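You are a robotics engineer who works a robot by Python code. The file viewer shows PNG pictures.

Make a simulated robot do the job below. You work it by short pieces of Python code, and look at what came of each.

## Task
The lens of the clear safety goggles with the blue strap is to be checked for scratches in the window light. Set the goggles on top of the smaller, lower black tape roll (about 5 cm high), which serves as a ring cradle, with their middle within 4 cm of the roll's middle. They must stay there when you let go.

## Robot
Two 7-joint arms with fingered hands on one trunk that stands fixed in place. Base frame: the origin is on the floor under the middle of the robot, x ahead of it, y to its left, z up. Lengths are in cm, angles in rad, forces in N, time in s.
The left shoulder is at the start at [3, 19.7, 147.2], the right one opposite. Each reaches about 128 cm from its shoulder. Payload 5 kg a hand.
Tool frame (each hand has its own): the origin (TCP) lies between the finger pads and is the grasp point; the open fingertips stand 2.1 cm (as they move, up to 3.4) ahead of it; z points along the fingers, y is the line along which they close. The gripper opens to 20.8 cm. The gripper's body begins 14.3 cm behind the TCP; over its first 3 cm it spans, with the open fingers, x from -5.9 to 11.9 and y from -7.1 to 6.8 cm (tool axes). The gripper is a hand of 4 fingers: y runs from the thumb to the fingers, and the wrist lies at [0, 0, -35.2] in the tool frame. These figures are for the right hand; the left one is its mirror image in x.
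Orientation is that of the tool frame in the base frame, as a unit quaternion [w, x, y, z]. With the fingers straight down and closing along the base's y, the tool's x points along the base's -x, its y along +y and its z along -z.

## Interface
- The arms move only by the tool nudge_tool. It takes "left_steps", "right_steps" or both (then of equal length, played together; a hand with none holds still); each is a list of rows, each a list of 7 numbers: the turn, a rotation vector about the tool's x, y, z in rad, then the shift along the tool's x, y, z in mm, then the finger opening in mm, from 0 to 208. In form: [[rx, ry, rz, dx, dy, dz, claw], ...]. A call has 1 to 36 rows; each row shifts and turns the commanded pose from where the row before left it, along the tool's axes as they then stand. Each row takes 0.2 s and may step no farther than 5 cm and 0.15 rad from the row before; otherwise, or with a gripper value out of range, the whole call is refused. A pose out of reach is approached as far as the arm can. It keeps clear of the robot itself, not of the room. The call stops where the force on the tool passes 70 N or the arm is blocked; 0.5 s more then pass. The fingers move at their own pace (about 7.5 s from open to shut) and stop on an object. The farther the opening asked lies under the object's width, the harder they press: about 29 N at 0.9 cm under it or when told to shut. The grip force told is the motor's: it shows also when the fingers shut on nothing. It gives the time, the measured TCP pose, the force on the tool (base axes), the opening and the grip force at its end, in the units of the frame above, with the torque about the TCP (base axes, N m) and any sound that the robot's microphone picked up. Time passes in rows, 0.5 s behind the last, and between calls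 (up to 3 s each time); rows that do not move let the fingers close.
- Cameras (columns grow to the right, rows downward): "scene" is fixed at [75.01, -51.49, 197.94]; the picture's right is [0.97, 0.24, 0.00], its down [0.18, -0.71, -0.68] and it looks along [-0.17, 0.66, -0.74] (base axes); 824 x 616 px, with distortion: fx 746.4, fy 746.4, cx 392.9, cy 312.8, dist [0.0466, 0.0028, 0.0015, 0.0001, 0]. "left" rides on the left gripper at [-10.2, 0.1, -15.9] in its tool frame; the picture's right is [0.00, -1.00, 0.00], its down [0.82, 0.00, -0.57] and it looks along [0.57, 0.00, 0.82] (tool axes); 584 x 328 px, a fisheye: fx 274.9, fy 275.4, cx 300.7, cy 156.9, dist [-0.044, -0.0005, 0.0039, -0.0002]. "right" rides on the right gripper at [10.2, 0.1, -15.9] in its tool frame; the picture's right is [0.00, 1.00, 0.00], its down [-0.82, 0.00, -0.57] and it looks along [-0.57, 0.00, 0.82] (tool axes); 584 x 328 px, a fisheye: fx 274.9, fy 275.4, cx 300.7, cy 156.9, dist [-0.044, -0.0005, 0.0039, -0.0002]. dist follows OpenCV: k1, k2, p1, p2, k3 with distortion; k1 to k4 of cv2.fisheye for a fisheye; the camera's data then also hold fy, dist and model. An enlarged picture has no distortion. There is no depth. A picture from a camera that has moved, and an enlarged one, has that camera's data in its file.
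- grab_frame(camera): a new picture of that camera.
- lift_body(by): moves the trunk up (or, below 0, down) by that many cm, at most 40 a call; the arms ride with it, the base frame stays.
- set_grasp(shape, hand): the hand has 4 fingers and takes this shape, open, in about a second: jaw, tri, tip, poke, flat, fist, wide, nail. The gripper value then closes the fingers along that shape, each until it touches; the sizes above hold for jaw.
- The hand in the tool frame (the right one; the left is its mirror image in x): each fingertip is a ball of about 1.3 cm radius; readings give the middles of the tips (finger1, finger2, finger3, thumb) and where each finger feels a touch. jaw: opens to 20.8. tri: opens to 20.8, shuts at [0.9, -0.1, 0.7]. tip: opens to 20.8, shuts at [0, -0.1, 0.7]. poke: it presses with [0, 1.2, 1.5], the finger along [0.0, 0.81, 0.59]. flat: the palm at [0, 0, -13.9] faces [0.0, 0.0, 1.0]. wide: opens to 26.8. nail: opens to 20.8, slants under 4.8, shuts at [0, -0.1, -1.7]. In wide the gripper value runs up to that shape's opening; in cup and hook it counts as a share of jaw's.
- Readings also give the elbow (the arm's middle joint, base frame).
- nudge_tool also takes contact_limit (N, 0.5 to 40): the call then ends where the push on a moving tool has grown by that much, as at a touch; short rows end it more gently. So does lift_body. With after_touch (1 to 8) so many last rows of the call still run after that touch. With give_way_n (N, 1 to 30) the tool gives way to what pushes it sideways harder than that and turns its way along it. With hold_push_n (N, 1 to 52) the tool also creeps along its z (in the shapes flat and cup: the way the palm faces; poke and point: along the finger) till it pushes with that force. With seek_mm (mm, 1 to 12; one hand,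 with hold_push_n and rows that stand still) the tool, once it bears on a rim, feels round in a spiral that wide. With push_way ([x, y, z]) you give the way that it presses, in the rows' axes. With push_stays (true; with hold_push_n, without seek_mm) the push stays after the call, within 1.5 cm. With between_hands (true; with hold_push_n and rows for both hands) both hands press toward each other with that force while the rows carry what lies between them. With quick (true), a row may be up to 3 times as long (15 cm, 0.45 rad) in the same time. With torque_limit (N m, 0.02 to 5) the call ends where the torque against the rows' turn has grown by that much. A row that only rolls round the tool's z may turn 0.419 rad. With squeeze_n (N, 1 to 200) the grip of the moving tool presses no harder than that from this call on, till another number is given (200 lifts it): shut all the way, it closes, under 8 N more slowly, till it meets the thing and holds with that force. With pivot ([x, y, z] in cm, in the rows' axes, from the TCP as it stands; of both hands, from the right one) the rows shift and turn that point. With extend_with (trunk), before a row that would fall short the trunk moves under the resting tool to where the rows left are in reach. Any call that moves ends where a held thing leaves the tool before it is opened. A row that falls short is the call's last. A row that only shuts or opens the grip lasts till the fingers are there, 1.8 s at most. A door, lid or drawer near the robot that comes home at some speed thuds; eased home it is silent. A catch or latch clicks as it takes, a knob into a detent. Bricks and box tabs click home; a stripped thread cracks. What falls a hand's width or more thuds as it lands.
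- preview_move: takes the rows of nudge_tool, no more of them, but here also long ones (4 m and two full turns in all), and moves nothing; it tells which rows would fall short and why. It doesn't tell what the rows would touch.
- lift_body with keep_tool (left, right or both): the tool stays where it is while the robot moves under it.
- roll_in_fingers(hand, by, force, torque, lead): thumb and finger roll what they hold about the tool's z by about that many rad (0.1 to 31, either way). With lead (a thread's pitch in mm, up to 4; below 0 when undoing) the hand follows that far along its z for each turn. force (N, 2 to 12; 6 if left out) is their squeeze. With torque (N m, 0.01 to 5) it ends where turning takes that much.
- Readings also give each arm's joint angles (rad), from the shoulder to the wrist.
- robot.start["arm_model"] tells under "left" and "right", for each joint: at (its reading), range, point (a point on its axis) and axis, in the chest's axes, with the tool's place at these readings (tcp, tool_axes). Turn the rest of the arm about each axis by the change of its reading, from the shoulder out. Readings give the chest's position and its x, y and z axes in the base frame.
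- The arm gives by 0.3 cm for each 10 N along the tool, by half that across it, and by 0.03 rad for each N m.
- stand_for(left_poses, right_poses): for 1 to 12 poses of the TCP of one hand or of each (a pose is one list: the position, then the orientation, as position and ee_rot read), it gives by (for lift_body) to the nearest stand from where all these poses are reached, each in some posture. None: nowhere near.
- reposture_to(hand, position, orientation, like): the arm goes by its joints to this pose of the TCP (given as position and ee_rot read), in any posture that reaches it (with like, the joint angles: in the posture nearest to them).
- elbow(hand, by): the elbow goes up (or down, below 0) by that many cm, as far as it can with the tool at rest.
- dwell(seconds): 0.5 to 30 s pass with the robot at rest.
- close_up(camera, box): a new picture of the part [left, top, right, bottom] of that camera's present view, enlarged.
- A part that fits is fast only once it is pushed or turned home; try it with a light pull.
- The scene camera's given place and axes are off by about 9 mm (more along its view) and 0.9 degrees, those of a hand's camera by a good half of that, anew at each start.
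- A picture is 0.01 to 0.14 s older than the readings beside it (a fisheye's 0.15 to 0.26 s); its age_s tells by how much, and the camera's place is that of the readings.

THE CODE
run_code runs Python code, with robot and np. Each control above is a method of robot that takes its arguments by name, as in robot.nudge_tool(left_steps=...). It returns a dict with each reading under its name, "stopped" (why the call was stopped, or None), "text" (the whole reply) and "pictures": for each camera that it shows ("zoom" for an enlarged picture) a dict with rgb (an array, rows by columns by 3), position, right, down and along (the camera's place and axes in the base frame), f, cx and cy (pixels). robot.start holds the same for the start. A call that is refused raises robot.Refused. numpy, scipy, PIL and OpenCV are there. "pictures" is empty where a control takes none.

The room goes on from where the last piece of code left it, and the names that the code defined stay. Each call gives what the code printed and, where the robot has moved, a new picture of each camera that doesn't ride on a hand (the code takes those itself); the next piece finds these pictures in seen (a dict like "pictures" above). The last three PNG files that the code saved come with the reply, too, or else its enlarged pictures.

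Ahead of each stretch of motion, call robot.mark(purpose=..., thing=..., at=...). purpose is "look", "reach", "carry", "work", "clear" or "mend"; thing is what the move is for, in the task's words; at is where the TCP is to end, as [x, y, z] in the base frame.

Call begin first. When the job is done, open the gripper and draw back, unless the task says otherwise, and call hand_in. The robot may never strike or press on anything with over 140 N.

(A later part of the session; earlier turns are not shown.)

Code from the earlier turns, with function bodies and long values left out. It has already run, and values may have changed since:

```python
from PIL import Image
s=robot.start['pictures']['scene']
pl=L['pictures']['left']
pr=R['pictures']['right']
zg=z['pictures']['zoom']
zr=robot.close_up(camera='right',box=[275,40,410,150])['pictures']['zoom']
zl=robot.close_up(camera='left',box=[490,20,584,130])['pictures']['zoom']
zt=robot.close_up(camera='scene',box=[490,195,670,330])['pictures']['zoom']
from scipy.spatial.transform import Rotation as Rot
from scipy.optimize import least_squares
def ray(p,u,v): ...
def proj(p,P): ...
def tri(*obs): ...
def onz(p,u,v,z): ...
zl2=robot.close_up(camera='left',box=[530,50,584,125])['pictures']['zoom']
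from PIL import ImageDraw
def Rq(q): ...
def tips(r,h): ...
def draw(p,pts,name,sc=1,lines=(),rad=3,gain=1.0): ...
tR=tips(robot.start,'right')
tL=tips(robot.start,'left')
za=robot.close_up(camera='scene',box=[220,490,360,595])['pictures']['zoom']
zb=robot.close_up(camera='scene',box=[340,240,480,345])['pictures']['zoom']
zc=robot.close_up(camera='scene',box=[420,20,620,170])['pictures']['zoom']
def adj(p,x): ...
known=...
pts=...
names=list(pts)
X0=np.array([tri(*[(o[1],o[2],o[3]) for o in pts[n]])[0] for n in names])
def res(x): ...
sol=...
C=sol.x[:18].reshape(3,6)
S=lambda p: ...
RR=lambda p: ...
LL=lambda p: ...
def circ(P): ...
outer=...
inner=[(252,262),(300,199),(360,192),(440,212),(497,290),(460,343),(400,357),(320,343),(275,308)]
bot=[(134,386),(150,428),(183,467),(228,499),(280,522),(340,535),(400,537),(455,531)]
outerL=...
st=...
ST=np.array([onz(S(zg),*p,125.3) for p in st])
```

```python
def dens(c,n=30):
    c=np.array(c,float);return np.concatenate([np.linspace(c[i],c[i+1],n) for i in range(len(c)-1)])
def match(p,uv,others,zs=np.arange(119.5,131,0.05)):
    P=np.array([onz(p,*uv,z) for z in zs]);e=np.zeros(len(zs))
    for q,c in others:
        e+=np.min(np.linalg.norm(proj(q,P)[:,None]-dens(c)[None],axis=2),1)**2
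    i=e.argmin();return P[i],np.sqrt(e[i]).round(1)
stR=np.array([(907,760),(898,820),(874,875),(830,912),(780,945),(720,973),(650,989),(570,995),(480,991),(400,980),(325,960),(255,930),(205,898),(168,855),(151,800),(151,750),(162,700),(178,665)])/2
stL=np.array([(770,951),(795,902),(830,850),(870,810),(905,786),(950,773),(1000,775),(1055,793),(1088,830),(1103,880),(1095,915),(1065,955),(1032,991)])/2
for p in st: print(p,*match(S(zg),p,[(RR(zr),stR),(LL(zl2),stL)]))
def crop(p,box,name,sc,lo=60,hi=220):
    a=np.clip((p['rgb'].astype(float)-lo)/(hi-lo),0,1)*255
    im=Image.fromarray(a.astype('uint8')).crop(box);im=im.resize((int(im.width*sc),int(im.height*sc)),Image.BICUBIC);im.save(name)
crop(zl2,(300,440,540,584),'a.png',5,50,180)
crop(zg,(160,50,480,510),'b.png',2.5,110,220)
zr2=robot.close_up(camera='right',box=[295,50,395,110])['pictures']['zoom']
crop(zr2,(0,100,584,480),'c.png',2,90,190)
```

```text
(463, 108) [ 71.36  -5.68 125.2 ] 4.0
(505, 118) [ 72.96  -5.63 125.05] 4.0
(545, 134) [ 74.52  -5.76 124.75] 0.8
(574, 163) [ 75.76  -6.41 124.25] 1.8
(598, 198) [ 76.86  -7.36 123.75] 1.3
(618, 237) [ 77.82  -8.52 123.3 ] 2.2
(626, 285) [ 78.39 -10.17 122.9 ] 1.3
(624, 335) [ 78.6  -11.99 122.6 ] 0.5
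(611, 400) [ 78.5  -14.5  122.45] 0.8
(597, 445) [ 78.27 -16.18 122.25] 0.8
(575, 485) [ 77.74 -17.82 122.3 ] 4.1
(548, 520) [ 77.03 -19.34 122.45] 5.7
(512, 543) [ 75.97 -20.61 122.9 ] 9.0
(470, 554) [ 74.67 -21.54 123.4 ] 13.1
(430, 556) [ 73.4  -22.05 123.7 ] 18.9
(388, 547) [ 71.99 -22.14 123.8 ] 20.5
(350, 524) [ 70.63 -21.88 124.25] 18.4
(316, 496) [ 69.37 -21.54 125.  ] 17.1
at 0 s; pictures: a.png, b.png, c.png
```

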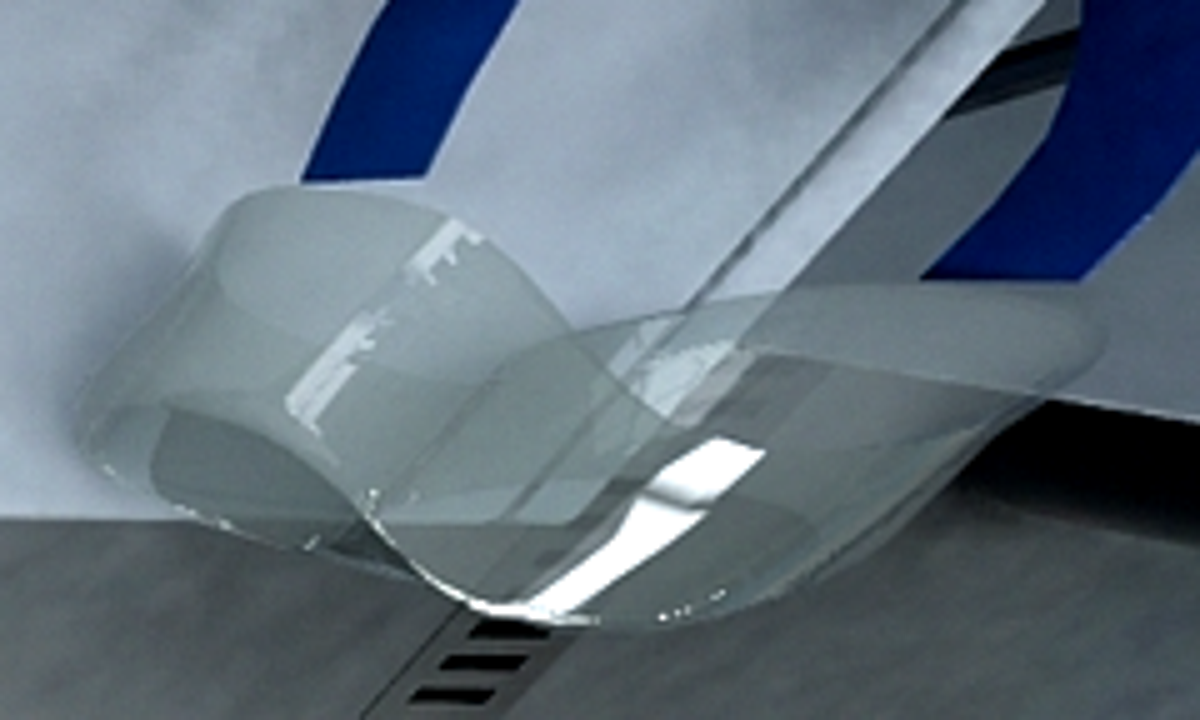

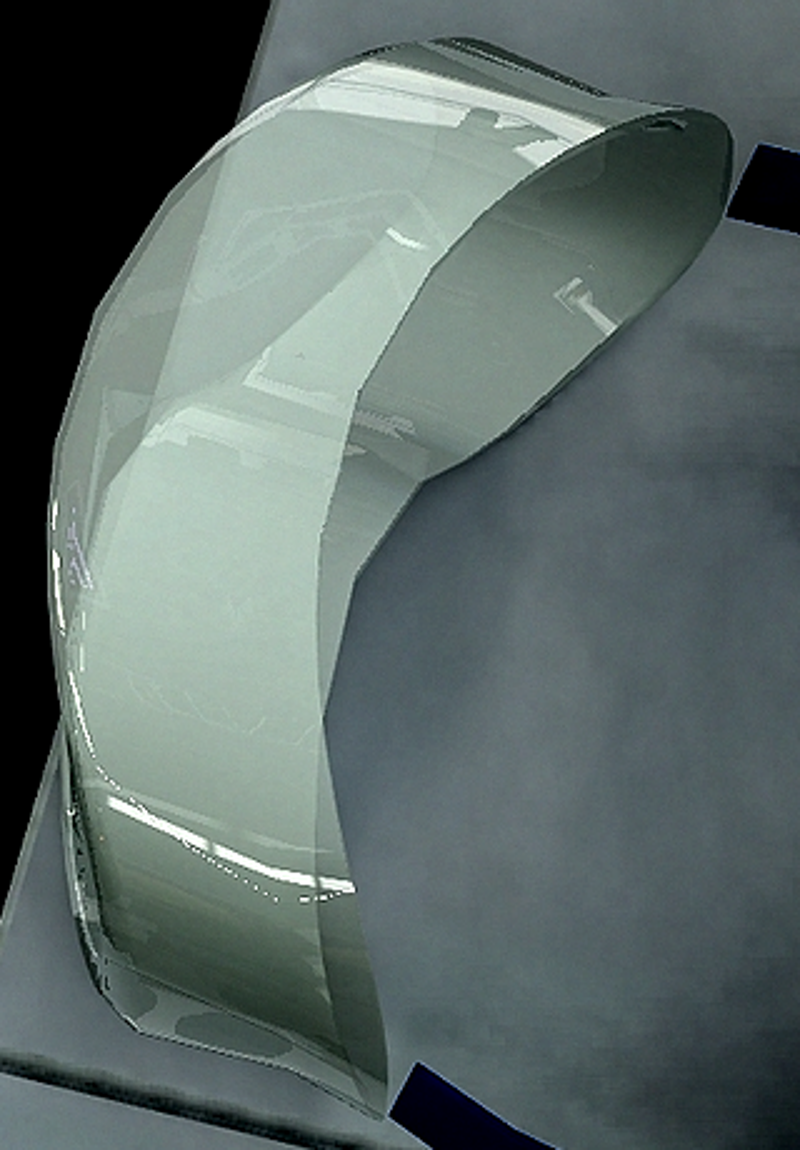

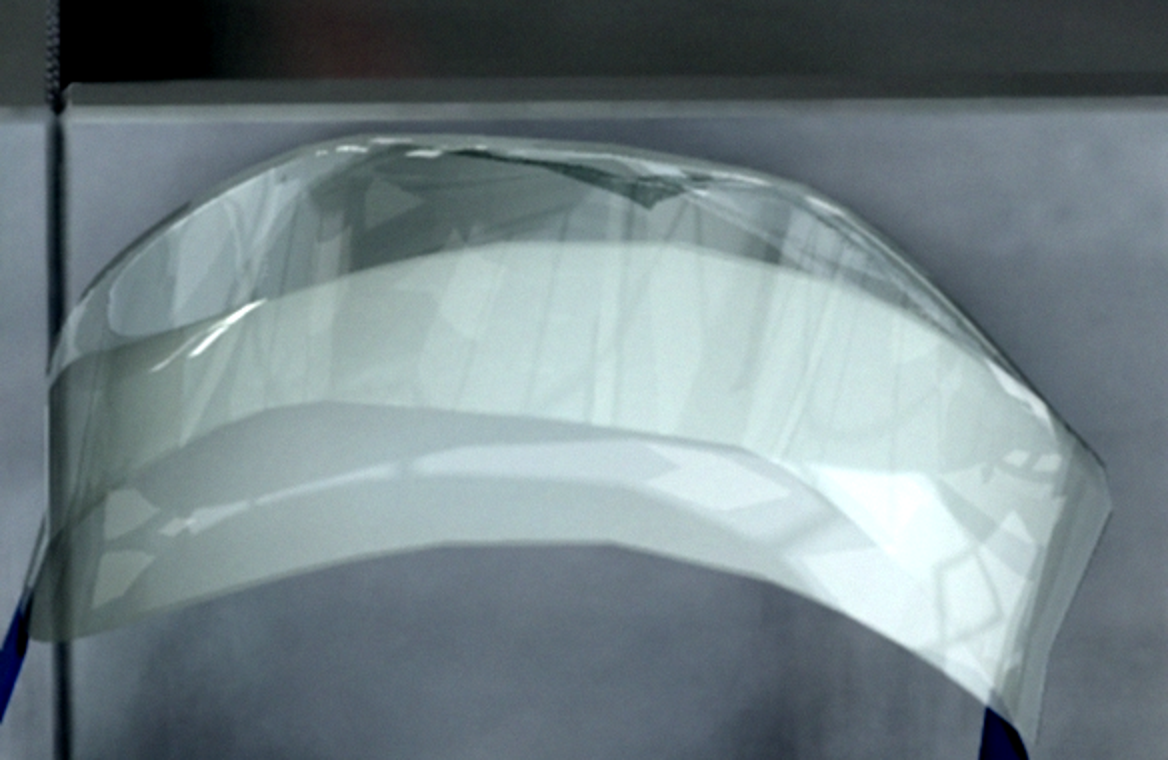

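```python
pts['s-t']=[(0,zg,327,475),(2,zl2,516,495.5)]
pts['s-b']=[(0,zg,316,496),(1,zr,90,323),(2,zl2,484,495.5)]
X0=np.array([tri(*[(o[1],o[2],o[3]) for o in pts[n]])[0] for n in names])
sol=least_squares(res,np.r_[np.zeros(18),X0.ravel()],x_scale=np.r_[np.tile([.01]*3+[1]*3,3),np.ones(X0.size)])
C=sol.x[:18].reshape(3,6);print(C.round(4),sol.cost)
for n,P in zip(names,sol.x[18:].reshape(-1,3)):print(n,P.round(2))
ZB=sol.x[20]
for h in(4.6,4.8,5.0): print(h,circ([onz(S(zt),*p,ZB+h) for p in outer]),circ([onz(LL(zl2),p[0]/2,p[1]/2,ZB+h) for p in outerL]))
print('bottom',circ([onz(S(zt),*p,ZB) for p in bot]))
st=[(463,108),(505,118),(545,134),(574,163),(598,198),(618,237),(626,285),(624,335),(608,390),(592,435),(573,467),(545,497),(512,517),(475,525),(440,529),(400,523),(362,504),(327,475)]
STR=[]
for p in st:
    m=match(S(zg),p,[(RR(zr),stR),(LL(zl2),stL)]);print(p,*m);STR.append(m[0])
STR=np.array(STR)
print('can base',circ([onz(S(s),*p,ZB) for p in [(577,388),(583,408),(598,420),(618,425),(638,421),(652,408)]]))
for z in(133,134,135,136):print(z,'can top',circ([onz(S(s),*p,z) for p in [(599,308),(610,290),(638,283),(670,294),(689,320),(680,340),(650,348),(615,335)]]))
print('big base',circ([onz(S(s),*p,ZB) for p in [(587,200),(598,219),(620,231),(643,235),(668,228),(683,212)]]))
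for z in(129,130,131):print(z,'big top',circ([onz(S(s),*p,z) for p in [(599,148),(615,130),(645,125),(680,136),(700,160),(688,178),(655,184),(618,172)]]))
print('bottle cap',tri((S(s),594,533),(RR(pr),639/2,411/2)))
print('pillar foot',onz(S(s),660,417,ZB),onz(S(s),686,420,ZB),onz(S(s),686,600,ZB),onz(S(s),685,118,ZB),onz(RR(pr),586/2,404/2,ZB))
zp=robot.close_up(camera='scene',box=[560,200,824,460])['pictures']['zoom']
```

```text
[[-2.600e-03  2.900e-03  4.300e-03 -4.440e-02 -7.511e-01 -2.989e-01]
 [-2.000e-03  3.000e-04 -2.000e-03  2.892e-01 -1.795e-01 -2.314e-01]
 [-2.500e-03 -1.100e-03  5.000e-03  1.253e-01  3.790e-02  6.360e-02]] 5.995263311375038
corner [ 62.96 -22.1  120.4 ]
groove [ 62.9  -20.22 120.32]
far [ 62.84  75.03 120.41]
s+t [ 71.31  -5.62 125.19]
s+b [ 71.14  -5.71 123.29]
s-t [ 69.62 -20.9  125.42]
s-b [ 69.32 -20.84 123.47]
roll [ 80.01  29.26 124.93]
4.6 (array([79.9, 29.1]), np.float64(6.97), np.float64(0.03)) (array([79.74, 29.24]), np.float64(6.9), np.float64(0.11))
4.8 (array([79.89, 28.88]), np.float64(6.95), np.float64(0.03)) (array([79.71, 29.3 ]), np.float64(6.86), np.float64(0.11))
5.0 (array([79.88, 28.66]), np.float64(6.93), np.float64(0.03)) (array([79.69, 29.35]), np.float64(6.82), np.float64(0.11))
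bottom (array([79.85, 29.08]), np.float64(6.96), np.float64(0.03))
(463, 108) [ 71.37  -5.62 125.15] 1.7
(505, 118) [ 72.97  -5.53 124.95] 1.5
(545, 134) [ 74.54  -5.66 124.65] 2.3
(574, 163) [ 75.78  -6.28 124.1 ] 3.1
(598, 198) [ 76.88  -7.26 123.65] 2.3
(618, 237) [ 77.84  -8.4  123.15] 2.5
(626, 285) [ 78.41 -10.07 122.8 ] 1.2
(624, 335) [ 78.62 -11.92 122.55] 0.4
(608, 390) [ 78.35 -14.29 122.8 ] 1.7
(592, 435) [ 78.05 -16.03 122.7 ] 1.6
(573, 467) [ 77.58 -17.44 122.9 ] 2.2
(545, 497) [ 76.81 -18.82 123.1 ] 2.6
(512, 517) [ 75.84 -19.95 123.5 ] 2.2
(475, 525) [ 74.68 -20.79 124.1 ] 2.3
(440, 529) [ 73.59 -21.34 124.4 ] 2.9
(400, 523) [ 72.27 -21.57 124.65] 2.7
(362, 504) [ 70.94 -21.42 125.05] 0.2
(327, 475) [ 69.63 -20.94 125.5 ] 4.2
can base (array([87.78,  9.57]), np.float64(4.66), np.float64(0.09))
133 can top (array([88.38, 12.08]), np.float64(5.07), np.float64(0.04))
134 can top (array([88.18, 11.08]), np.float64(5.0), np.float64(0.04))
135 can top (array([87.97, 10.09]), np.float64(4.92), np.float64(0.04))
136 can top (array([87.76,  9.09]), np.float64(4.84), np.float64(0.04))
big base (array([88.76, 48.89]), np.float64(7.41), np.float64(0.14))
129 big top (array([88.97, 50.56]), np.float64(7.49), np.float64(0.12))
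130 big top (array([88.76, 49.06]), np.float64(7.38), np.float64(0.12))
131 big top (array([88.56, 47.56]), np.float64(7.27), np.float64(0.12))
bottle cap (array([ 84.65, -17.12, 133.3 ]), [0.05, 0.05])
pillar foot [ 93.42   7.51 120.4 ] [ 96.48   7.85 120.4 ] [ 96.15 -14.98 120.4 ] [ 96.65  75.98 120.4 ] [ 96.26 -22.13 120.4 ]
at 0 s; pictures: 015_zoom.png
```

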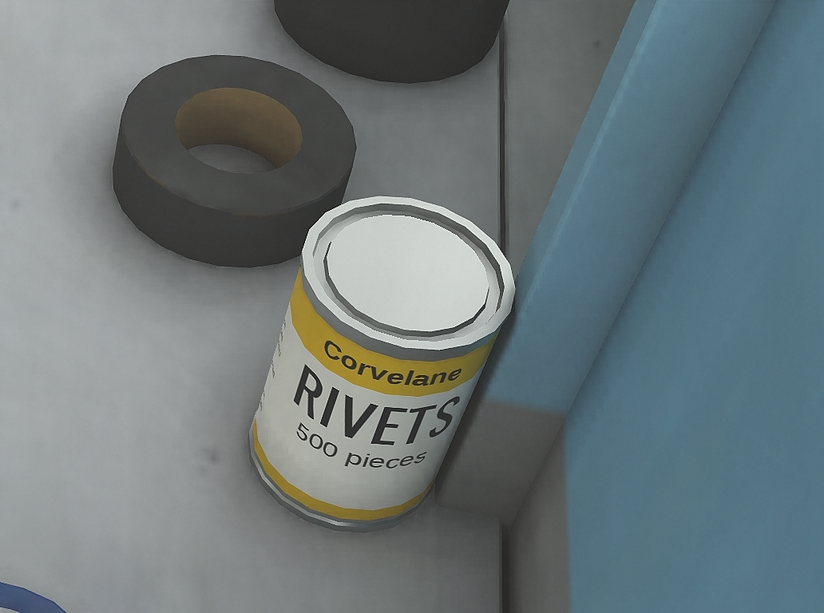

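```python
print('pillar far',onz(LL(zl2),371,41,ZB))
G0=np.array([70.36,-13.26,ZB]);yaw=np.radians(-6.67);RG=Rot.from_euler('z',yaw).as_matrix()
loc=lambda P:((np.array(P)-G0)@RG).round(2)
wor=lambda p:np.array(p)@RG.T+G0
cb=lambda c:(np.array(c,float)+.5)/2.5-.5+[160,50]
cc=lambda c:(np.array(c,float)+.5)/2-.5+[0,100]
ca=lambda c:(np.array(c,float)+.5)/5-.5+[300,440]
rtS=cb([(733,140),(722,117),(690,108),(640,118),(600,135),(545,168),(480,220),(432,270),(358,392),(320,535),(317,715),(316,850),(325,940),(345,1020),(365,1085),(383,1117)])
rbS=cb([(728,210),(700,255),(620,330),(540,402),(470,458),(422,484),(358,577),(323,715),(355,885),(378,990),(388,1070)])
ftS=cb([(460,38),(400,45),(330,75),(240,122),(168,195),(95,320),(55,445),(48,540),(60,690),(75,800),(100,990),(135,1030)])
rtR=cc([(30,635),(70,640),(180,612),(300,575),(445,543),(612,543),(770,580),(900,650),(990,705),(1035,745)])
rbR=cc([(45,530),(120,480),(190,440),(265,410),(325,402),(440,412),(600,428),(740,450),(820,490),(890,555),(950,620)])
ftR=cc([(50,385),(80,355),(200,325),(350,272),(500,243),(680,243),(830,280),(950,330),(1030,400),(1105,470)])
fbR=cc([(50,370),(80,300),(125,250),(200,198),(300,150),(365,135),(480,136),(620,148),(780,178),(840,205),(920,270),(1000,355),(1060,425)])
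# the two rear edges cross in the scene view
rt2=np.r_[rtS[:10],rbS[7:]];rb2=np.r_[rbS[:8],rtS[11:]]
for nm,a,b in(('rear top',rt2,rtR),('rear bottom',rb2,rbR),('front top',ftS,ftR)):
    print(nm)
    for p in a:
        P,e=match(S(zg),p,[(RR(zr2),b)]);print('  ',loc(P),e)
print('front bottom on bench');print(np.array([loc(onz(RR(zr2),*p,ZB)) for p in fbR]))
print(loc(STR))
```

```text
pillar far [ 96.37  10.93 120.4 ]
rear top
   [-0.26  7.67  4.75] 0.5
   [-0.45  7.55  5.45] 0.7
   [-0.85  7.12  6.1 ] 0.6
   [-1.41  6.34  6.65] 0.7
   [-1.82  5.67  6.95] 0.7
   [-2.34  4.66  7.25] 0.3
   [-2.9   3.39  7.45] 0.8
   [-3.28  2.4   7.4 ] 0.8
   [-3.58  0.13  7.5 ] 0.4
   [-3.32 -2.12  7.45] 0.5
   [-2.36 -4.59  7.4 ] 0.4
   [-1.25 -6.32  6.55] 0.4
   [-0.6  -7.19  5.65] 0.6
   [-0.26 -7.64  4.4 ] 7.3
rear bottom
   [-0.32  8.2   1.95] 38.4
   [-0.54  7.56  1.5 ] 13.0
   [-1.38  6.26  0.8 ] 0.7
   [-2.21  4.95  0.25] 0.5
   [-2.84  3.43  0.65] 0.4
   [-3.21  2.19  1.7 ] 0.5
   [-3.46  0.08  2.35] 0.5
   [-3.28 -1.89  1.8 ] 0.2
   [-2.83 -3.35  0.65] 0.4
   [-2.31 -4.37  0.15] 0.5
   [-1.68 -5.24 -0.2 ] 0.2
   [-1.08 -6.06 -0.15] 0.4
   [-0.78 -6.1  -0.9 ] 0.2
front top
   [-4.57  7.44  5.5 ] 7.4
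   [-5.2  6.5  6.3] 0.7
   [-5.91  5.38  6.7 ] 0.8
   [-6.78  3.94  7.05] 0.5
   [-7.26  2.26  7.3 ] 0.3
   [-7.49  0.01  7.25] 0.3
   [-7.27 -2.06  7.3 ] 0.3
   [-6.83 -3.4   7.2 ] 0.6
   [-5.91 -5.25  6.85] 0.6
   [-5.26 -6.37  6.2 ] 0.5
   [-4.26 -8.03  4.5 ] 19.8
   [-3.93 -7.62  2.65] 15.2
front bottom on bench
[[-2.7  -7.49  0.  ]
 [-3.83 -7.15  0.  ]
 [-4.65 -6.54  0.  ]
 [-5.55 -5.51  0.  ]
 [-6.41 -4.11  0.  ]
 [-6.73 -3.17  0.  ]
 [-6.91 -1.46  0.  ]
 [-6.96  0.67  0.  ]
 [-6.8   3.16  0.  ]
 [-6.52  4.16  0.  ]
 [-5.7   5.64  0.  ]
 [-4.57  7.24  0.  ]
 [-3.59  8.51  0.  ]]
[[ 0.12  7.71  4.75]
 [ 1.69  7.98  4.55]
 [ 3.27  8.03  4.25]
 [ 4.57  7.56  3.7 ]
 [ 5.78  6.72  3.25]
 [ 6.86  5.7   2.75]
 [ 7.62  4.1   2.4 ]
 [ 8.05  2.29  2.15]
 [ 8.06 -0.09  2.4 ]
 [ 7.96 -1.86  2.3 ]
 [ 7.66 -3.31  2.5 ]
 [ 7.05 -4.77  2.7 ]
 [ 6.22 -6.01  3.1 ]
 [ 5.17 -6.98  3.7 ]
 [ 4.15 -7.65  4.  ]
 [ 2.86 -8.03  4.25]
 [ 1.52 -8.04  4.65]
 [ 0.17 -7.71  5.1 ]]
at 0 s; pictures: none, as the robot has not moved
```

```python
from scipy.spatial.transform import Slerp
cmd={h:(np.array(robot.start[h+'_position'],float),Rq(robot.start[h+'_ee_rot'])) for h in('left','right')}
RD=Rq([0,0,1,0]); RGR=RG@RD
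def qof(Rm): x=Rot.from_matrix(Rm).as_quat();return [x[3],x[0],x[1],x[2]]
def bez(c,t):
    c=[np.array(p,float) for p in c]
    while len(c)>1:c=[(1-t)*a+t*b for a,b in zip(c,c[1:])]
    return c[0]
def plan(h,ctrl,Rend,n,g0,g1):
    p,Rm=cmd[h];c=[p]+list(ctrl)
    T=np.linspace(0,1,400);B=np.array([bez(c,t) for t in T]);Ls=np.r_[0,np.cumsum(np.linalg.norm(np.diff(B,axis=0),axis=1))]+T*1e-9
    sl=Slerp([0,1],Rot.from_matrix([Rm,Rend]));rows=[];path=[]
    for i in range(1,n+1):
        a=i/n;a=3*a*a-2*a**3
        p2=bez(c,np.interp(a*Ls[-1],Ls,T));R2=sl(min(a,1)).as_matrix()
        rows.append([*map(float,Rot.from_matrix(Rm.T@R2).as_rotvec()),*map(float,Rm.T@(p2-p)*10),float(g0+(g1-g0)*a)])
        p,Rm=p2,R2;path.append(p)
    return rows,(p,Rm),np.array(path)
GP=wor([-2.2,0,0]);print(GP)
rl,el,pathl=plan('left',[[GP[0],GP[1]+3,143],[GP[0],GP[1],135]],RGR,22,208,192)
rr,er,pathr=plan('right',[[50,-45,150]],cmd['right'][1],16,208,208)
rr+= [[0,0,0,0,0,0,208]]*6
print(np.abs(np.array(rl)[:,3:6]).max())
print(robot.preview_move(left_steps=rl,right_steps=rr)['text'])
print(robot.stand_for(left_poses=[[GP[0],GP[1],125.5,*qof(RGR)],[70,10,140,*qof(RGR)],[79.3,29.2,130,*qof(RGR)],[76,29.2,146,*qof(RGR)]])['text'])
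```

```text
[ 68.17489048 -13.00446846 120.39548782]
36.001557504044314
every row is in reach
left fingertips at the last pose, as now bent (base frame): [[73.1, -1.8, 134.3], [69.4, -1.4, 134.3], [65.7, -1.0, 134.3], [66.6, -24.9, 134.5]]
right fingertips at the last pose, as now bent (base frame): [[46.1, -33.4, 149.2], [49.8, -33.4, 149.2], [53.5, -33.4, 149.2], [49.8, -56.9, 149.5]]
by: None
at 0 s; pictures: scene
```

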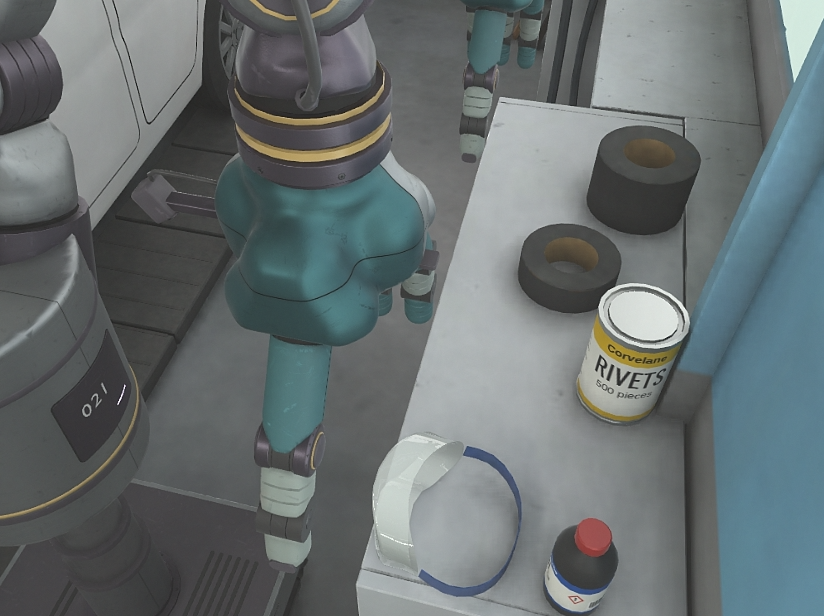

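```python
W=[[GP[0],GP[1],135],[GP[0],GP[1],125.5],[GP[0],GP[1],135],[70,10,138],[79.3,29.2,135],[79.3,29.2,130],[76,29.2,146]]
print(qof(RGR))
for w in W: print(np.round(w,1),robot.stand_for(left_poses=[[*map(float,w),*map(float,qof(RGR))]])['text'])
def longrows(h,W,Rs,g=192):
    p,Rm=cmd[h];rows=[]
    for w,R2 in zip(W,Rs):
        w=np.array(w,float);rows.append([*map(float,Rot.from_matrix(Rm.T@R2).as_rotvec()),*map(float,Rm.T@(w-p)*10),g]);p,Rm=w,R2
    return rows
print(robot.preview_move(left_steps=longrows('left',W,[RGR]*7),right_steps=longrows('right',[[50,-45,150]]*7,[RD]*7,208))['text'])
```

```text
[np.float64(0.0), np.float64(0.058173868493057425), np.float64(0.998306466484392), np.float64(0.0)]
[ 68.2 -13.  135. ] by: -10.0
[ 68.2 -13.  125.5] by: -20.0
[ 68.2 -13.  135. ] by: -10.0
[ 70  10 138] by: 0.0
[ 79.3  29.2 135. ] by: 10.0
[ 79.3  29.2 130. ] by: 10.0
[ 76.   29.2 146. ] by: 10.0
every row is in reach
left fingertips at the last pose, as now bent (base frame): [[80.9, 40.4, 145.4], [77.2, 40.8, 145.4], [73.5, 41.2, 145.4], [74.5, 17.2, 145.6]]
right fingertips at the last pose, as now bent (base frame): [[46.1, -33.4, 149.2], [49.8, -33.4, 149.2], [53.5, -33.4, 149.2], [49.8, -56.9, 149.5]]
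at 0 s; pictures: scene
```

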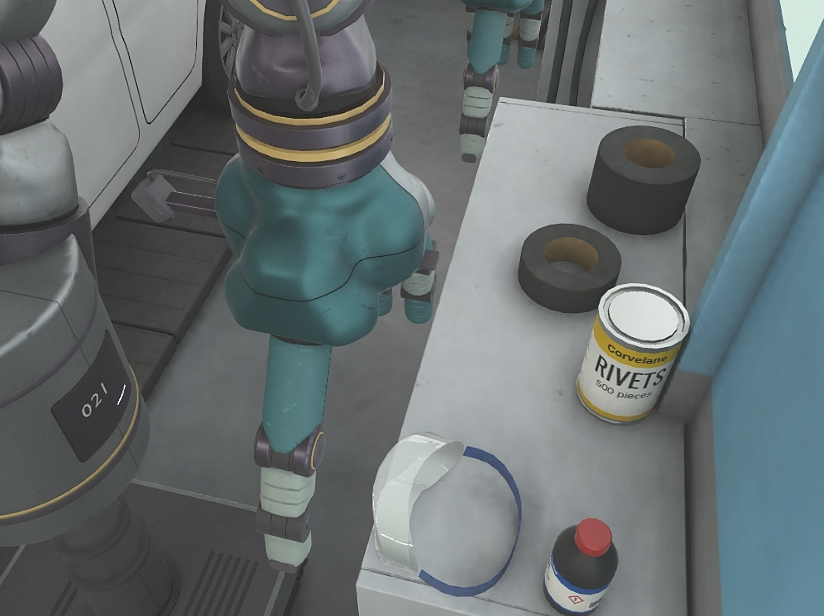

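```python
robot.mark(purpose='reach',thing='safety goggles',at=[float(GP[0]),float(GP[1]),125.7])
r=robot.nudge_tool(left_steps=rl,right_steps=rr);cmd['left']=el;cmd['right']=er
print(r['text'])
p1=robot.grab_frame(camera='left')['pictures']['left']
half=[(-3.58,0,7.5),(-3.3,2.25,7.45),(-2.35,4.62,7.3),(-1.33,6.33,6.6),(-.6,7.3,5.7),(-.26,7.65,4.5),(-.26,7.65,3),(-.6,7.3,1.8),(-1.33,6.3,.8),(-2.25,4.7,.1),(-2.84,3.4,.65),(-3.25,2.05,1.75),(-3.46,0,2.35)]
rear=np.array(half+[(u,-v,h) for u,v,h in half[::-1]])
front=rear*[1,1.04,1]+[-3.9,0,0]
SL=loc(STR)
draw(p1,tips(r,'left'),'a.png',sc=2,lines=[wor(rear),wor(front),STR],gain=1.3)
z1=robot.close_up(camera='left',box=[200,0,400,170])['pictures']['zoom']
draw(z1,[],'b.png',sc=2,lines=[wor(rear),wor(front),STR],gain=1.3)
```

```text
t: 5.7
left_position: [68.02, -12.89, 135.2]
left_ee_rot: [-0.001, 0.057, 0.998, 0.001]
left_contact_force: [0.1, 0.4, -0.3]
left_moment: [-0.02, -0.03, -0.02]
left_finger_gap: 19.27
left_finger_force: 0.0
left_shape: jaw
left_fingertips: [[-3.68, 10.93, 0.79], [0.01, 10.93, 0.83], [3.66, 10.94, 0.79], [0.02, -11.3, 0.67]]
left_joint angles: [-0.534, 0.757, 0.009, 1.398, -0.332, 1.192, 2.152]
left_elbow: [33.91, 13.23, 183.31]
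right_position: [49.77, -44.92, 150.16]
right_ee_rot: [0.0, 0.0, 1.0, 0.0]
right_contact_force: [-0.5, 0.5, -0.6]
right_moment: [-0.04, -0.03, 0.0]
right_finger_gap: 20.81
right_finger_force: 0.0
right_shape: jaw
right_fingertips: [[3.73, 11.54, 0.85], [-0.01, 11.54, 0.9], [-3.73, 11.59, 0.91], [-0.08, -11.87, 0.57]]
right_joint angles: [0.056, -0.026, -0.159, 1.766, -0.358, 1.337, -1.714]
right_elbow: [6.16, -37.03, 191.87]
left joints allow a turn about the tool's z of: [5.585, -1.745]
right joints allow a turn about the tool's z of: [4.712, -1.222]
trunk travel left (down, up): [-32.5, 16.5]
chest position: [0.44, -0.2, 146.97]
chest axes: [[1.0, 0.0, -0.0031], [0.0, 1.0, 0.0017], [0.0031, -0.0017, 1.0]]
at 6 s; pictures: scene, a.png, b.png
```

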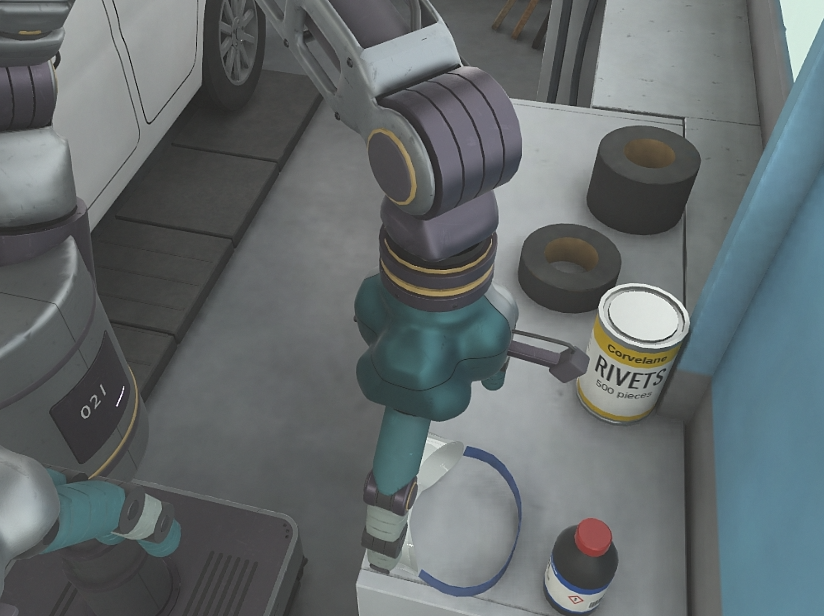

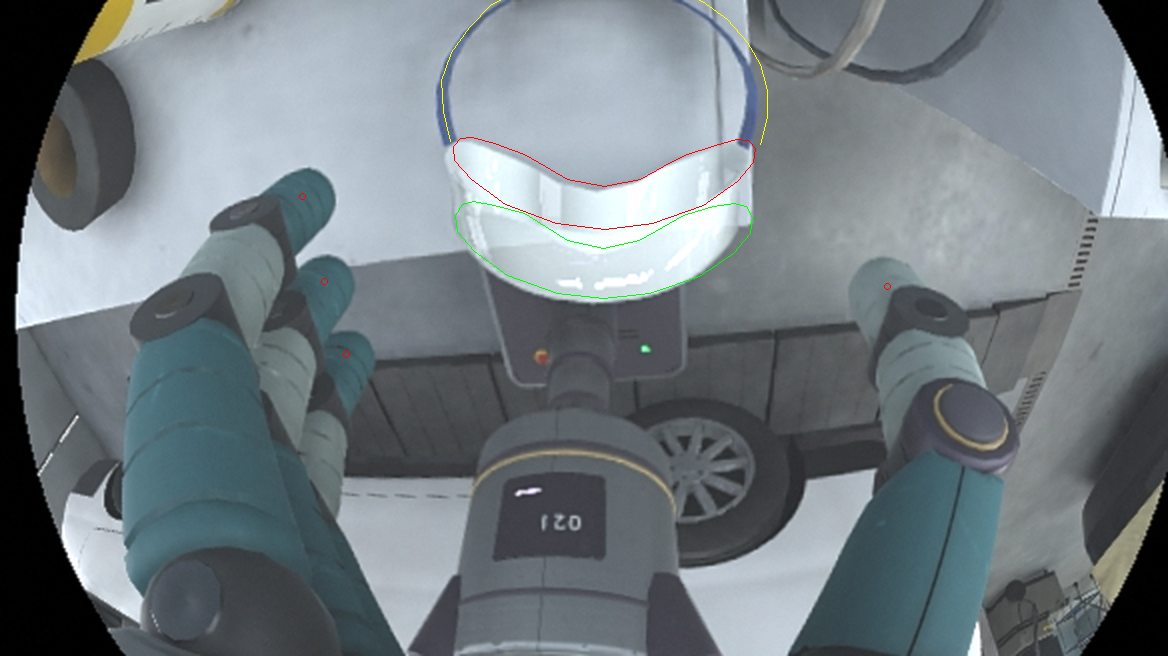

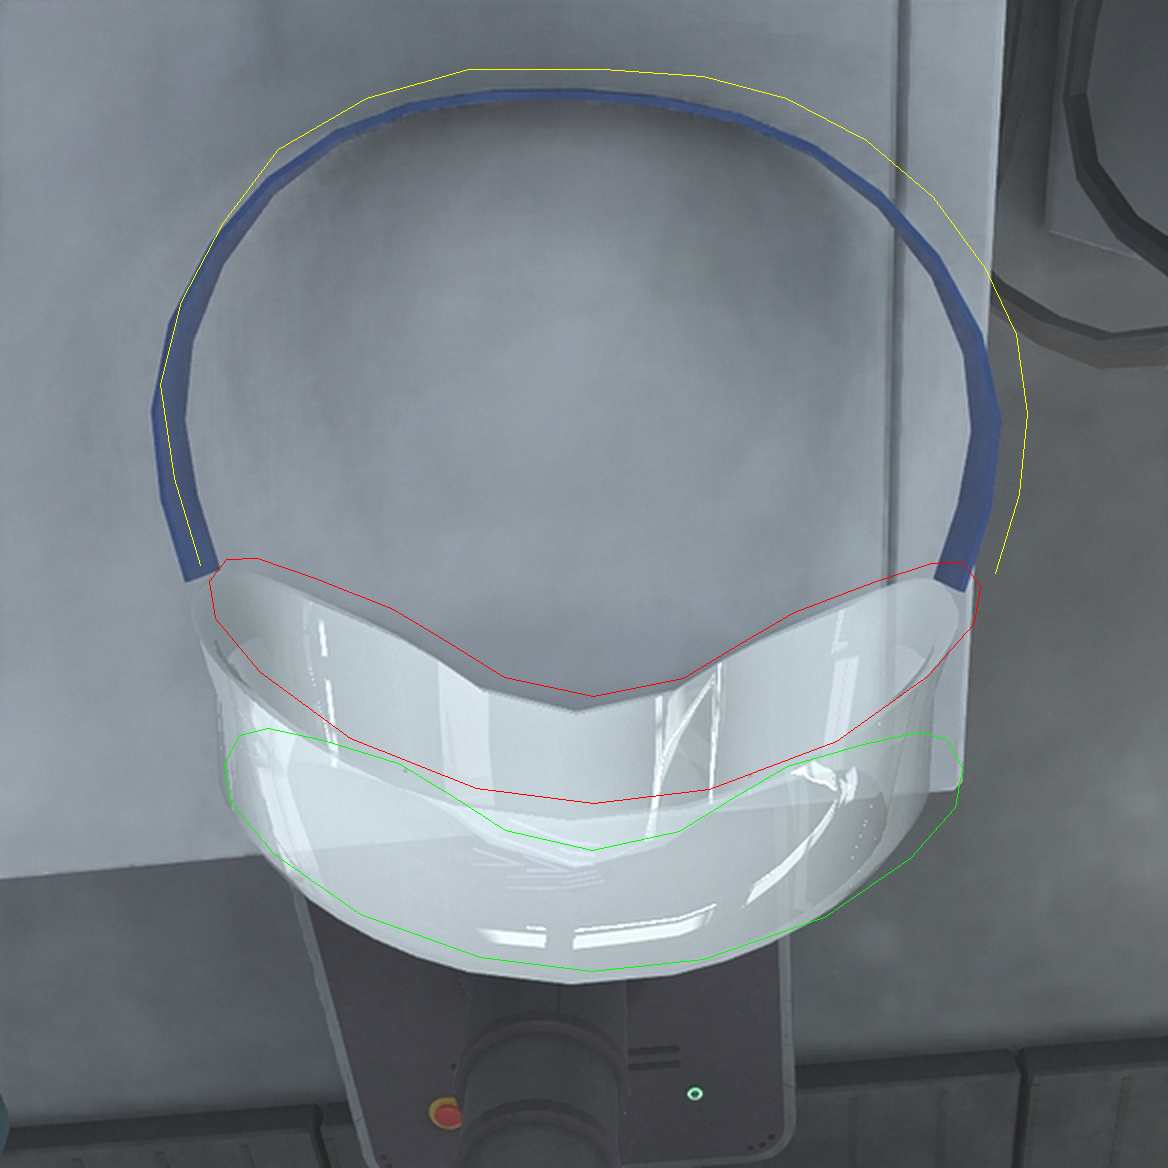

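```python
off=np.array(r['left_position'])-cmd['left'][0];print(off)
T=wor([-2.2,0.3,4.35])
rows,e,_=plan('left',[T-off],RGR,9,192,182)
robot.mark(purpose='reach',thing='safety goggles',at=[*map(float,T)])
r=robot.nudge_tool(left_steps=rows);cmd['left']=e
def show(r): print('\n'.join(l for l in r['text'].split('\n') if not l.startswith(('right','chest','trunk'))),r['stopped'])
show(r);print(loc(tips(r,'left')))
p2=robot.grab_frame(camera='left')['pictures']['left']
draw(p2,tips(r,'left'),'a.png',sc=2,lines=[wor(rear),wor(front),STR],gain=1.3)
z2=robot.close_up(camera='scene',box=[320,400,560,616])['pictures']['zoom']
draw(S(z2),tips(r,'left'),'b.png')
```

```text
[-0.15489048  0.11446846  0.2       ]
t: 8.1
left_position: [68.18, -12.74, 124.7]
left_ee_rot: [-0.001, 0.057, 0.998, 0.001]
left_contact_force: [-0.3, 0.3, -0.7]
left_moment: [-0.01, 0.02, 0.01]
left_finger_gap: 18.05
left_finger_force: 0.1
left_shape: jaw
left_fingertips: [[-3.69, 10.35, 0.78], [0.1, 10.4, 0.85], [3.68, 10.43, 0.79], [-0.05, -10.68, 0.44]]
left_joint angles: [-0.499, 0.843, -0.007, 1.491, -0.363, 1.009, 2.173]
left_elbow: [36.87, 12.43, 180.49]
left joints allow a turn about the tool's z of: [5.585, -1.745] None
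[[  1.44  10.62   3.54]
 [ -2.35  10.66   3.47]
 [ -5.93  10.69   3.54]
 [ -2.15 -10.42   3.84]]
at 8 s; pictures: scene, a.png, b.png
```

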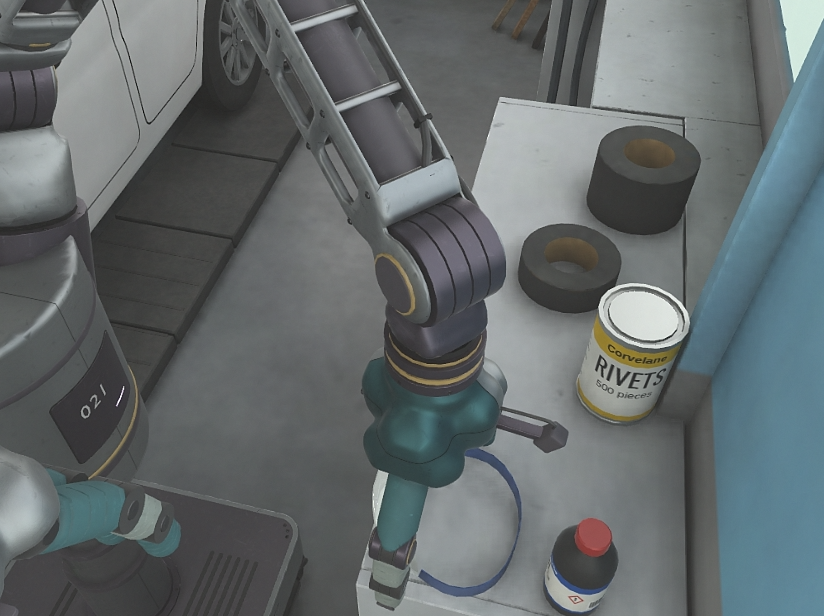

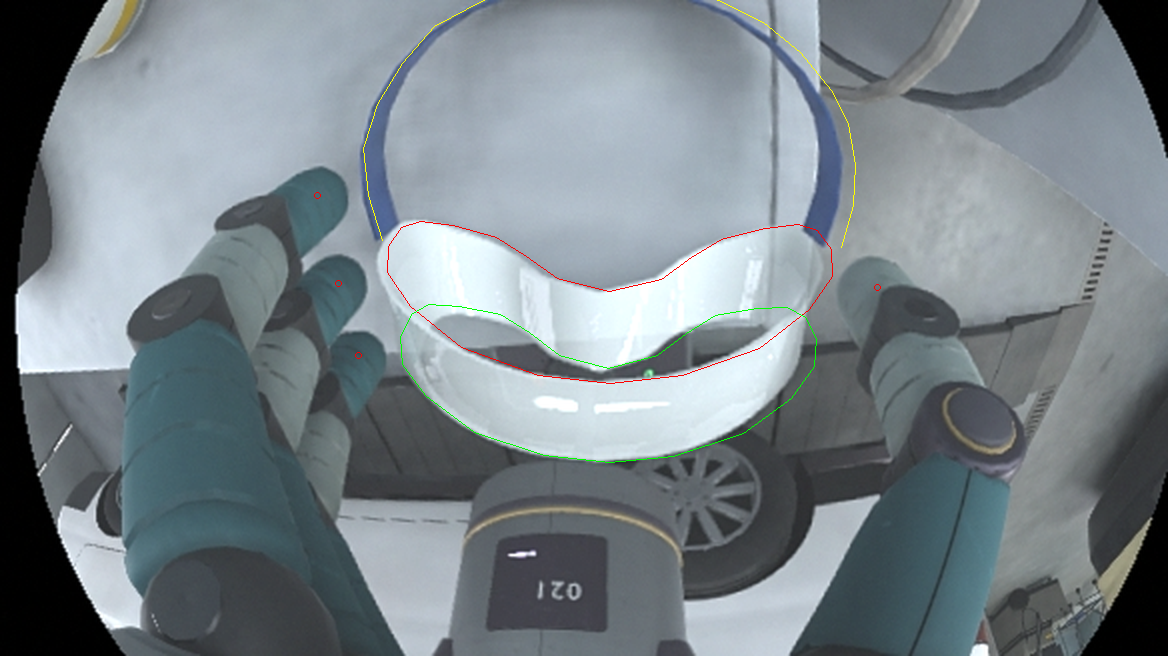

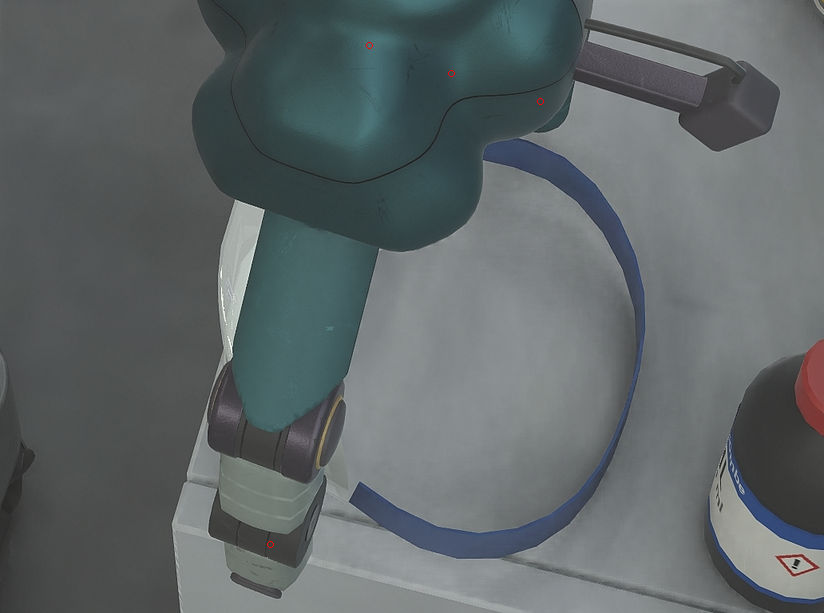

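```python
r=robot.nudge_tool(left_steps=[[0,0,0,0,0,0,140]]*4,squeeze_n=10)
show(r);print(loc(tips(r,'left')))
p3=robot.grab_frame(camera='left')['pictures']['left']
draw(p3,tips(r,'left'),'a.png',sc=2,lines=[wor(rear),wor(front),STR],gain=1.2)
```

```text
t: 9.9
left_position: [68.19, -12.77, 124.68]
left_ee_rot: [-0.001, 0.057, 0.998, 0.002]
left_contact_force: [-0.2, 0.2, 0.6]
left_mean force: [0.04, 0.09, 0.12]
left_moment: [0.02, 0.03, 0.01]
left_finger_gap: 14.37
left_finger_force: 10.2
left_shape: jaw
left_fingertips: [[-3.64, 8.6, 0.84], [0.01, 8.35, 0.95], [3.67, 7.68, 0.9], [0.03, -9.41, 0.55]]
left_touch: [[-3.76, 7.58, 0.8], [0.03, 7.26, 0.91], -, [-0.03, -8.21, 0.53]]
left_joint angles: [-0.499, 0.845, -0.007, 1.489, -0.363, 1.011, 2.173]
left_elbow: [36.87, 12.43, 180.49]
left joints allow a turn about the tool's z of: [5.585, -1.745] None
[[ 1.41  8.85  3.47]
 [-2.24  8.59  3.37]
 [-5.9   7.91  3.42]
 [-2.22 -9.17  3.7 ]]
at 10 s; pictures: scene, a.png
```

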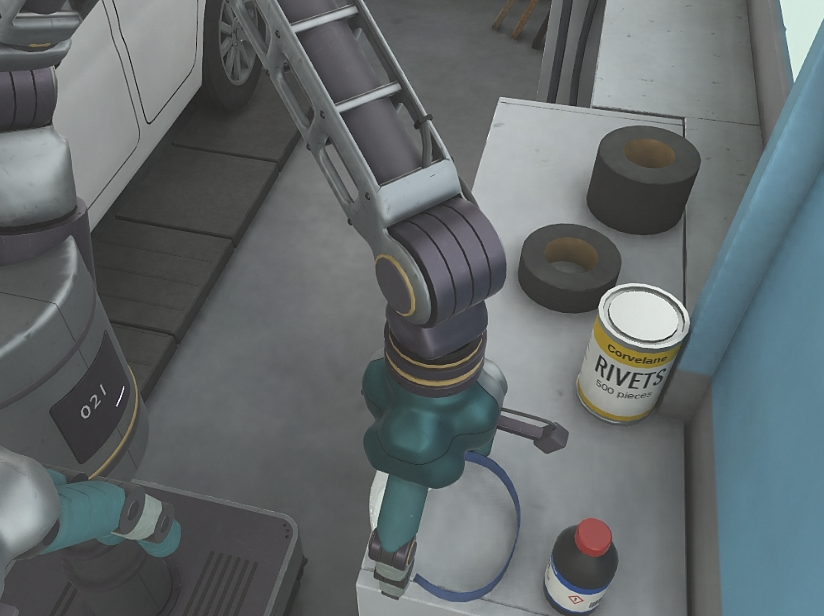

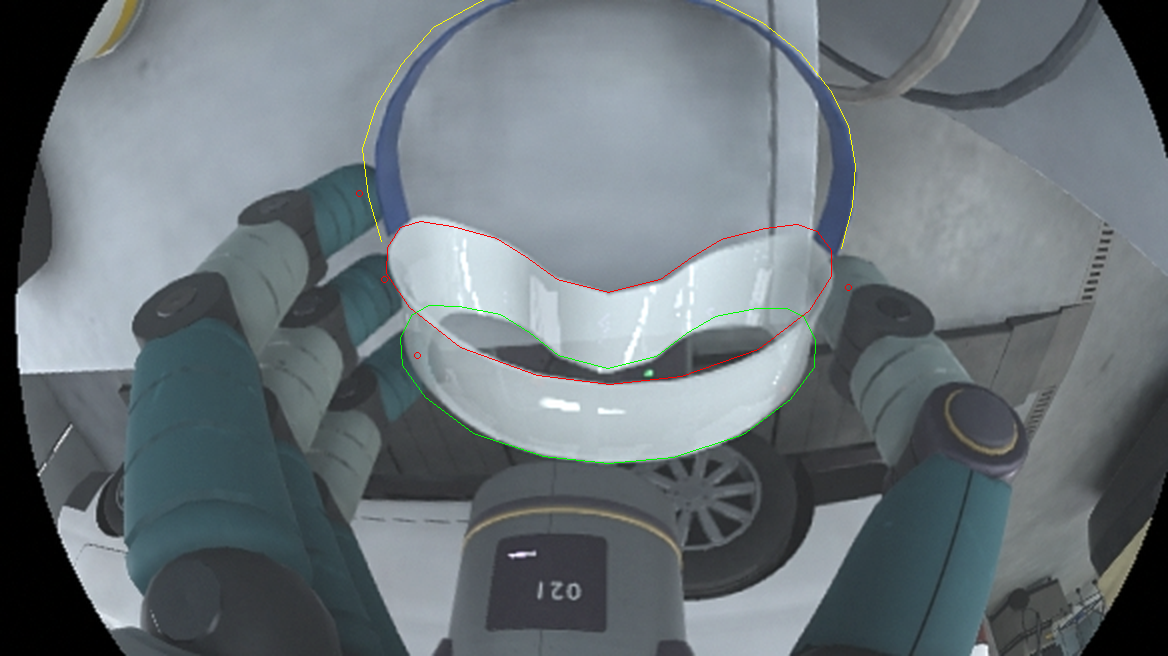

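```python
ROLL=np.array([79.85,29.15,125.0]);Pg=np.array(r['left_position'])
off=Pg-cmd['left'][0]
PL=ROLL+RG@[-0.45,0.45,0];PL[2]=Pg[2]+4.6
H=PL+[0,0,3.5]
rows,e,path=plan('left',[np.array([Pg[0],Pg[1],141])-off,np.array([66,12,139])-off,np.array([77,PL[1],141])-off,H-off],RGR,30,140,140)
rel=np.r_[STR,STR-[0,0,2],wor(rear),wor(front)]-Pg
def clear(c,rad,top):
    Q=(path[:,None]+off+rel[None]).reshape(-1,3)
    return np.hypot(np.maximum(np.linalg.norm(Q[:,:2]-c,axis=1)-rad,0),np.maximum(Q[:,2]-top,0)).min().round(1)
cl=[clear([87.8,9.6],5,135.6),clear([84.7,-17.1],3.5,134),clear([88.8,49],7.5,130.2),clear(ROLL[:2],7,125)]
print(cl,PL,np.abs(np.array(rows)[:,3:6]).max())
assert min(cl)>2.5
robot.mark(purpose='carry',thing='safety goggles',at=[*map(float,PL)])
r=robot.nudge_tool(left_steps=rows);cmd['left']=e
show(r)
p4=robot.grab_frame(camera='left')['pictures']['left']
th=np.linspace(0,2*np.pi,50);ring=lambda rad,z=125.0:np.c_[ROLL[0]+rad*np.cos(th),ROLL[1]+rad*np.sin(th),th*0+z]
d=np.array(r['left_position'])-Pg
draw(p4,[],'a.png',sc=2,lines=[wor(rear)+d,wor(front)+d,STR+d,ring(6.95),ring(3.78)],gain=1.2)
z4=robot.close_up(camera='scene',box=[470,160,700,340])['pictures']['zoom']
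draw(S(z4),[],'b.png')
```

```text
[np.float64(1.6), np.float64(3.2), np.float64(5.1), np.float64(3.6)] [ 79.45531359  29.64922204 129.28      ] 26.786471464452525
Traceback (most recent call last):
  File "code16", line 13, in <module>
    assert min(cl)>2.5
           ^^^^^^^^^^^
AssertionError
at 10 s; pictures: none, as the robot has not moved
```

```python
rows,e,path=plan('left',[np.array([Pg[0],Pg[1],143])-off,np.array([63,16,141])-off,np.array([76,PL[1]+1,142])-off,H-off],RGR,30,140,140)
cl=[clear([87.8,9.6],5,135.6),clear([84.7,-17.1],3.5,134),clear([88.8,49],7.5,130.2),clear(ROLL[:2],7,125)]
print(cl,PL,np.abs(np.array(rows)[:,3:6]).max())
assert min(cl)>2.5
robot.mark(purpose='carry',thing='safety goggles',at=[*map(float,PL)])
r=robot.nudge_tool(left_steps=rows);cmd['left']=e
show(r)
p4=robot.grab_frame(camera='left')['pictures']['left']
th=np.linspace(0,2*np.pi,50);ring=lambda rad,z=125.0:np.c_[ROLL[0]+rad*np.cos(th),ROLL[1]+rad*np.sin(th),th*0+z]
d=np.array(r['left_position'])-Pg
draw(p4,[],'a.png',sc=2,lines=[wor(rear)+d,wor(front)+d,STR+d,ring(6.95),ring(3.78)],gain=1.2)
z4=robot.close_up(camera='scene',box=[470,160,700,340])['pictures']['zoom']
draw(S(z4),[],'b.png')
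```

```text
[np.float64(3.6), np.float64(3.2), np.float64(5.1), np.float64(3.6)] [ 79.45531359  29.64922204 129.28      ] 28.201048724821042
t: 17.1
left_position: [79.53, 29.58, 132.96]
left_ee_rot: [-0.001, 0.057, 0.998, 0.001]
left_contact_force: [0.6, -0.3, -1.0]
left_moment: [0.06, 0.0, 0.01]
left_finger_gap: 14.37
left_finger_force: 9.6
left_shape: jaw
left_fingertips: [[-3.64, 8.6, 0.84], [0.01, 8.35, 0.95], [3.67, 7.68, 0.9], [0.03, -9.41, 0.55]]
left_touch: [[-3.8, 7.62, 0.8], [-0.07, 7.3, 0.9], -, [0.05, -8.15, 0.56]]
left_joint angles: [-0.028, 0.674, -0.089, 1.257, -0.318, 1.213, 1.525]
left_elbow: [36.01, 30.92, 179.94]
left joints allow a turn about the tool's z of: [4.887, -2.269] None
at 17 s; pictures: scene, a.png, b.png
```

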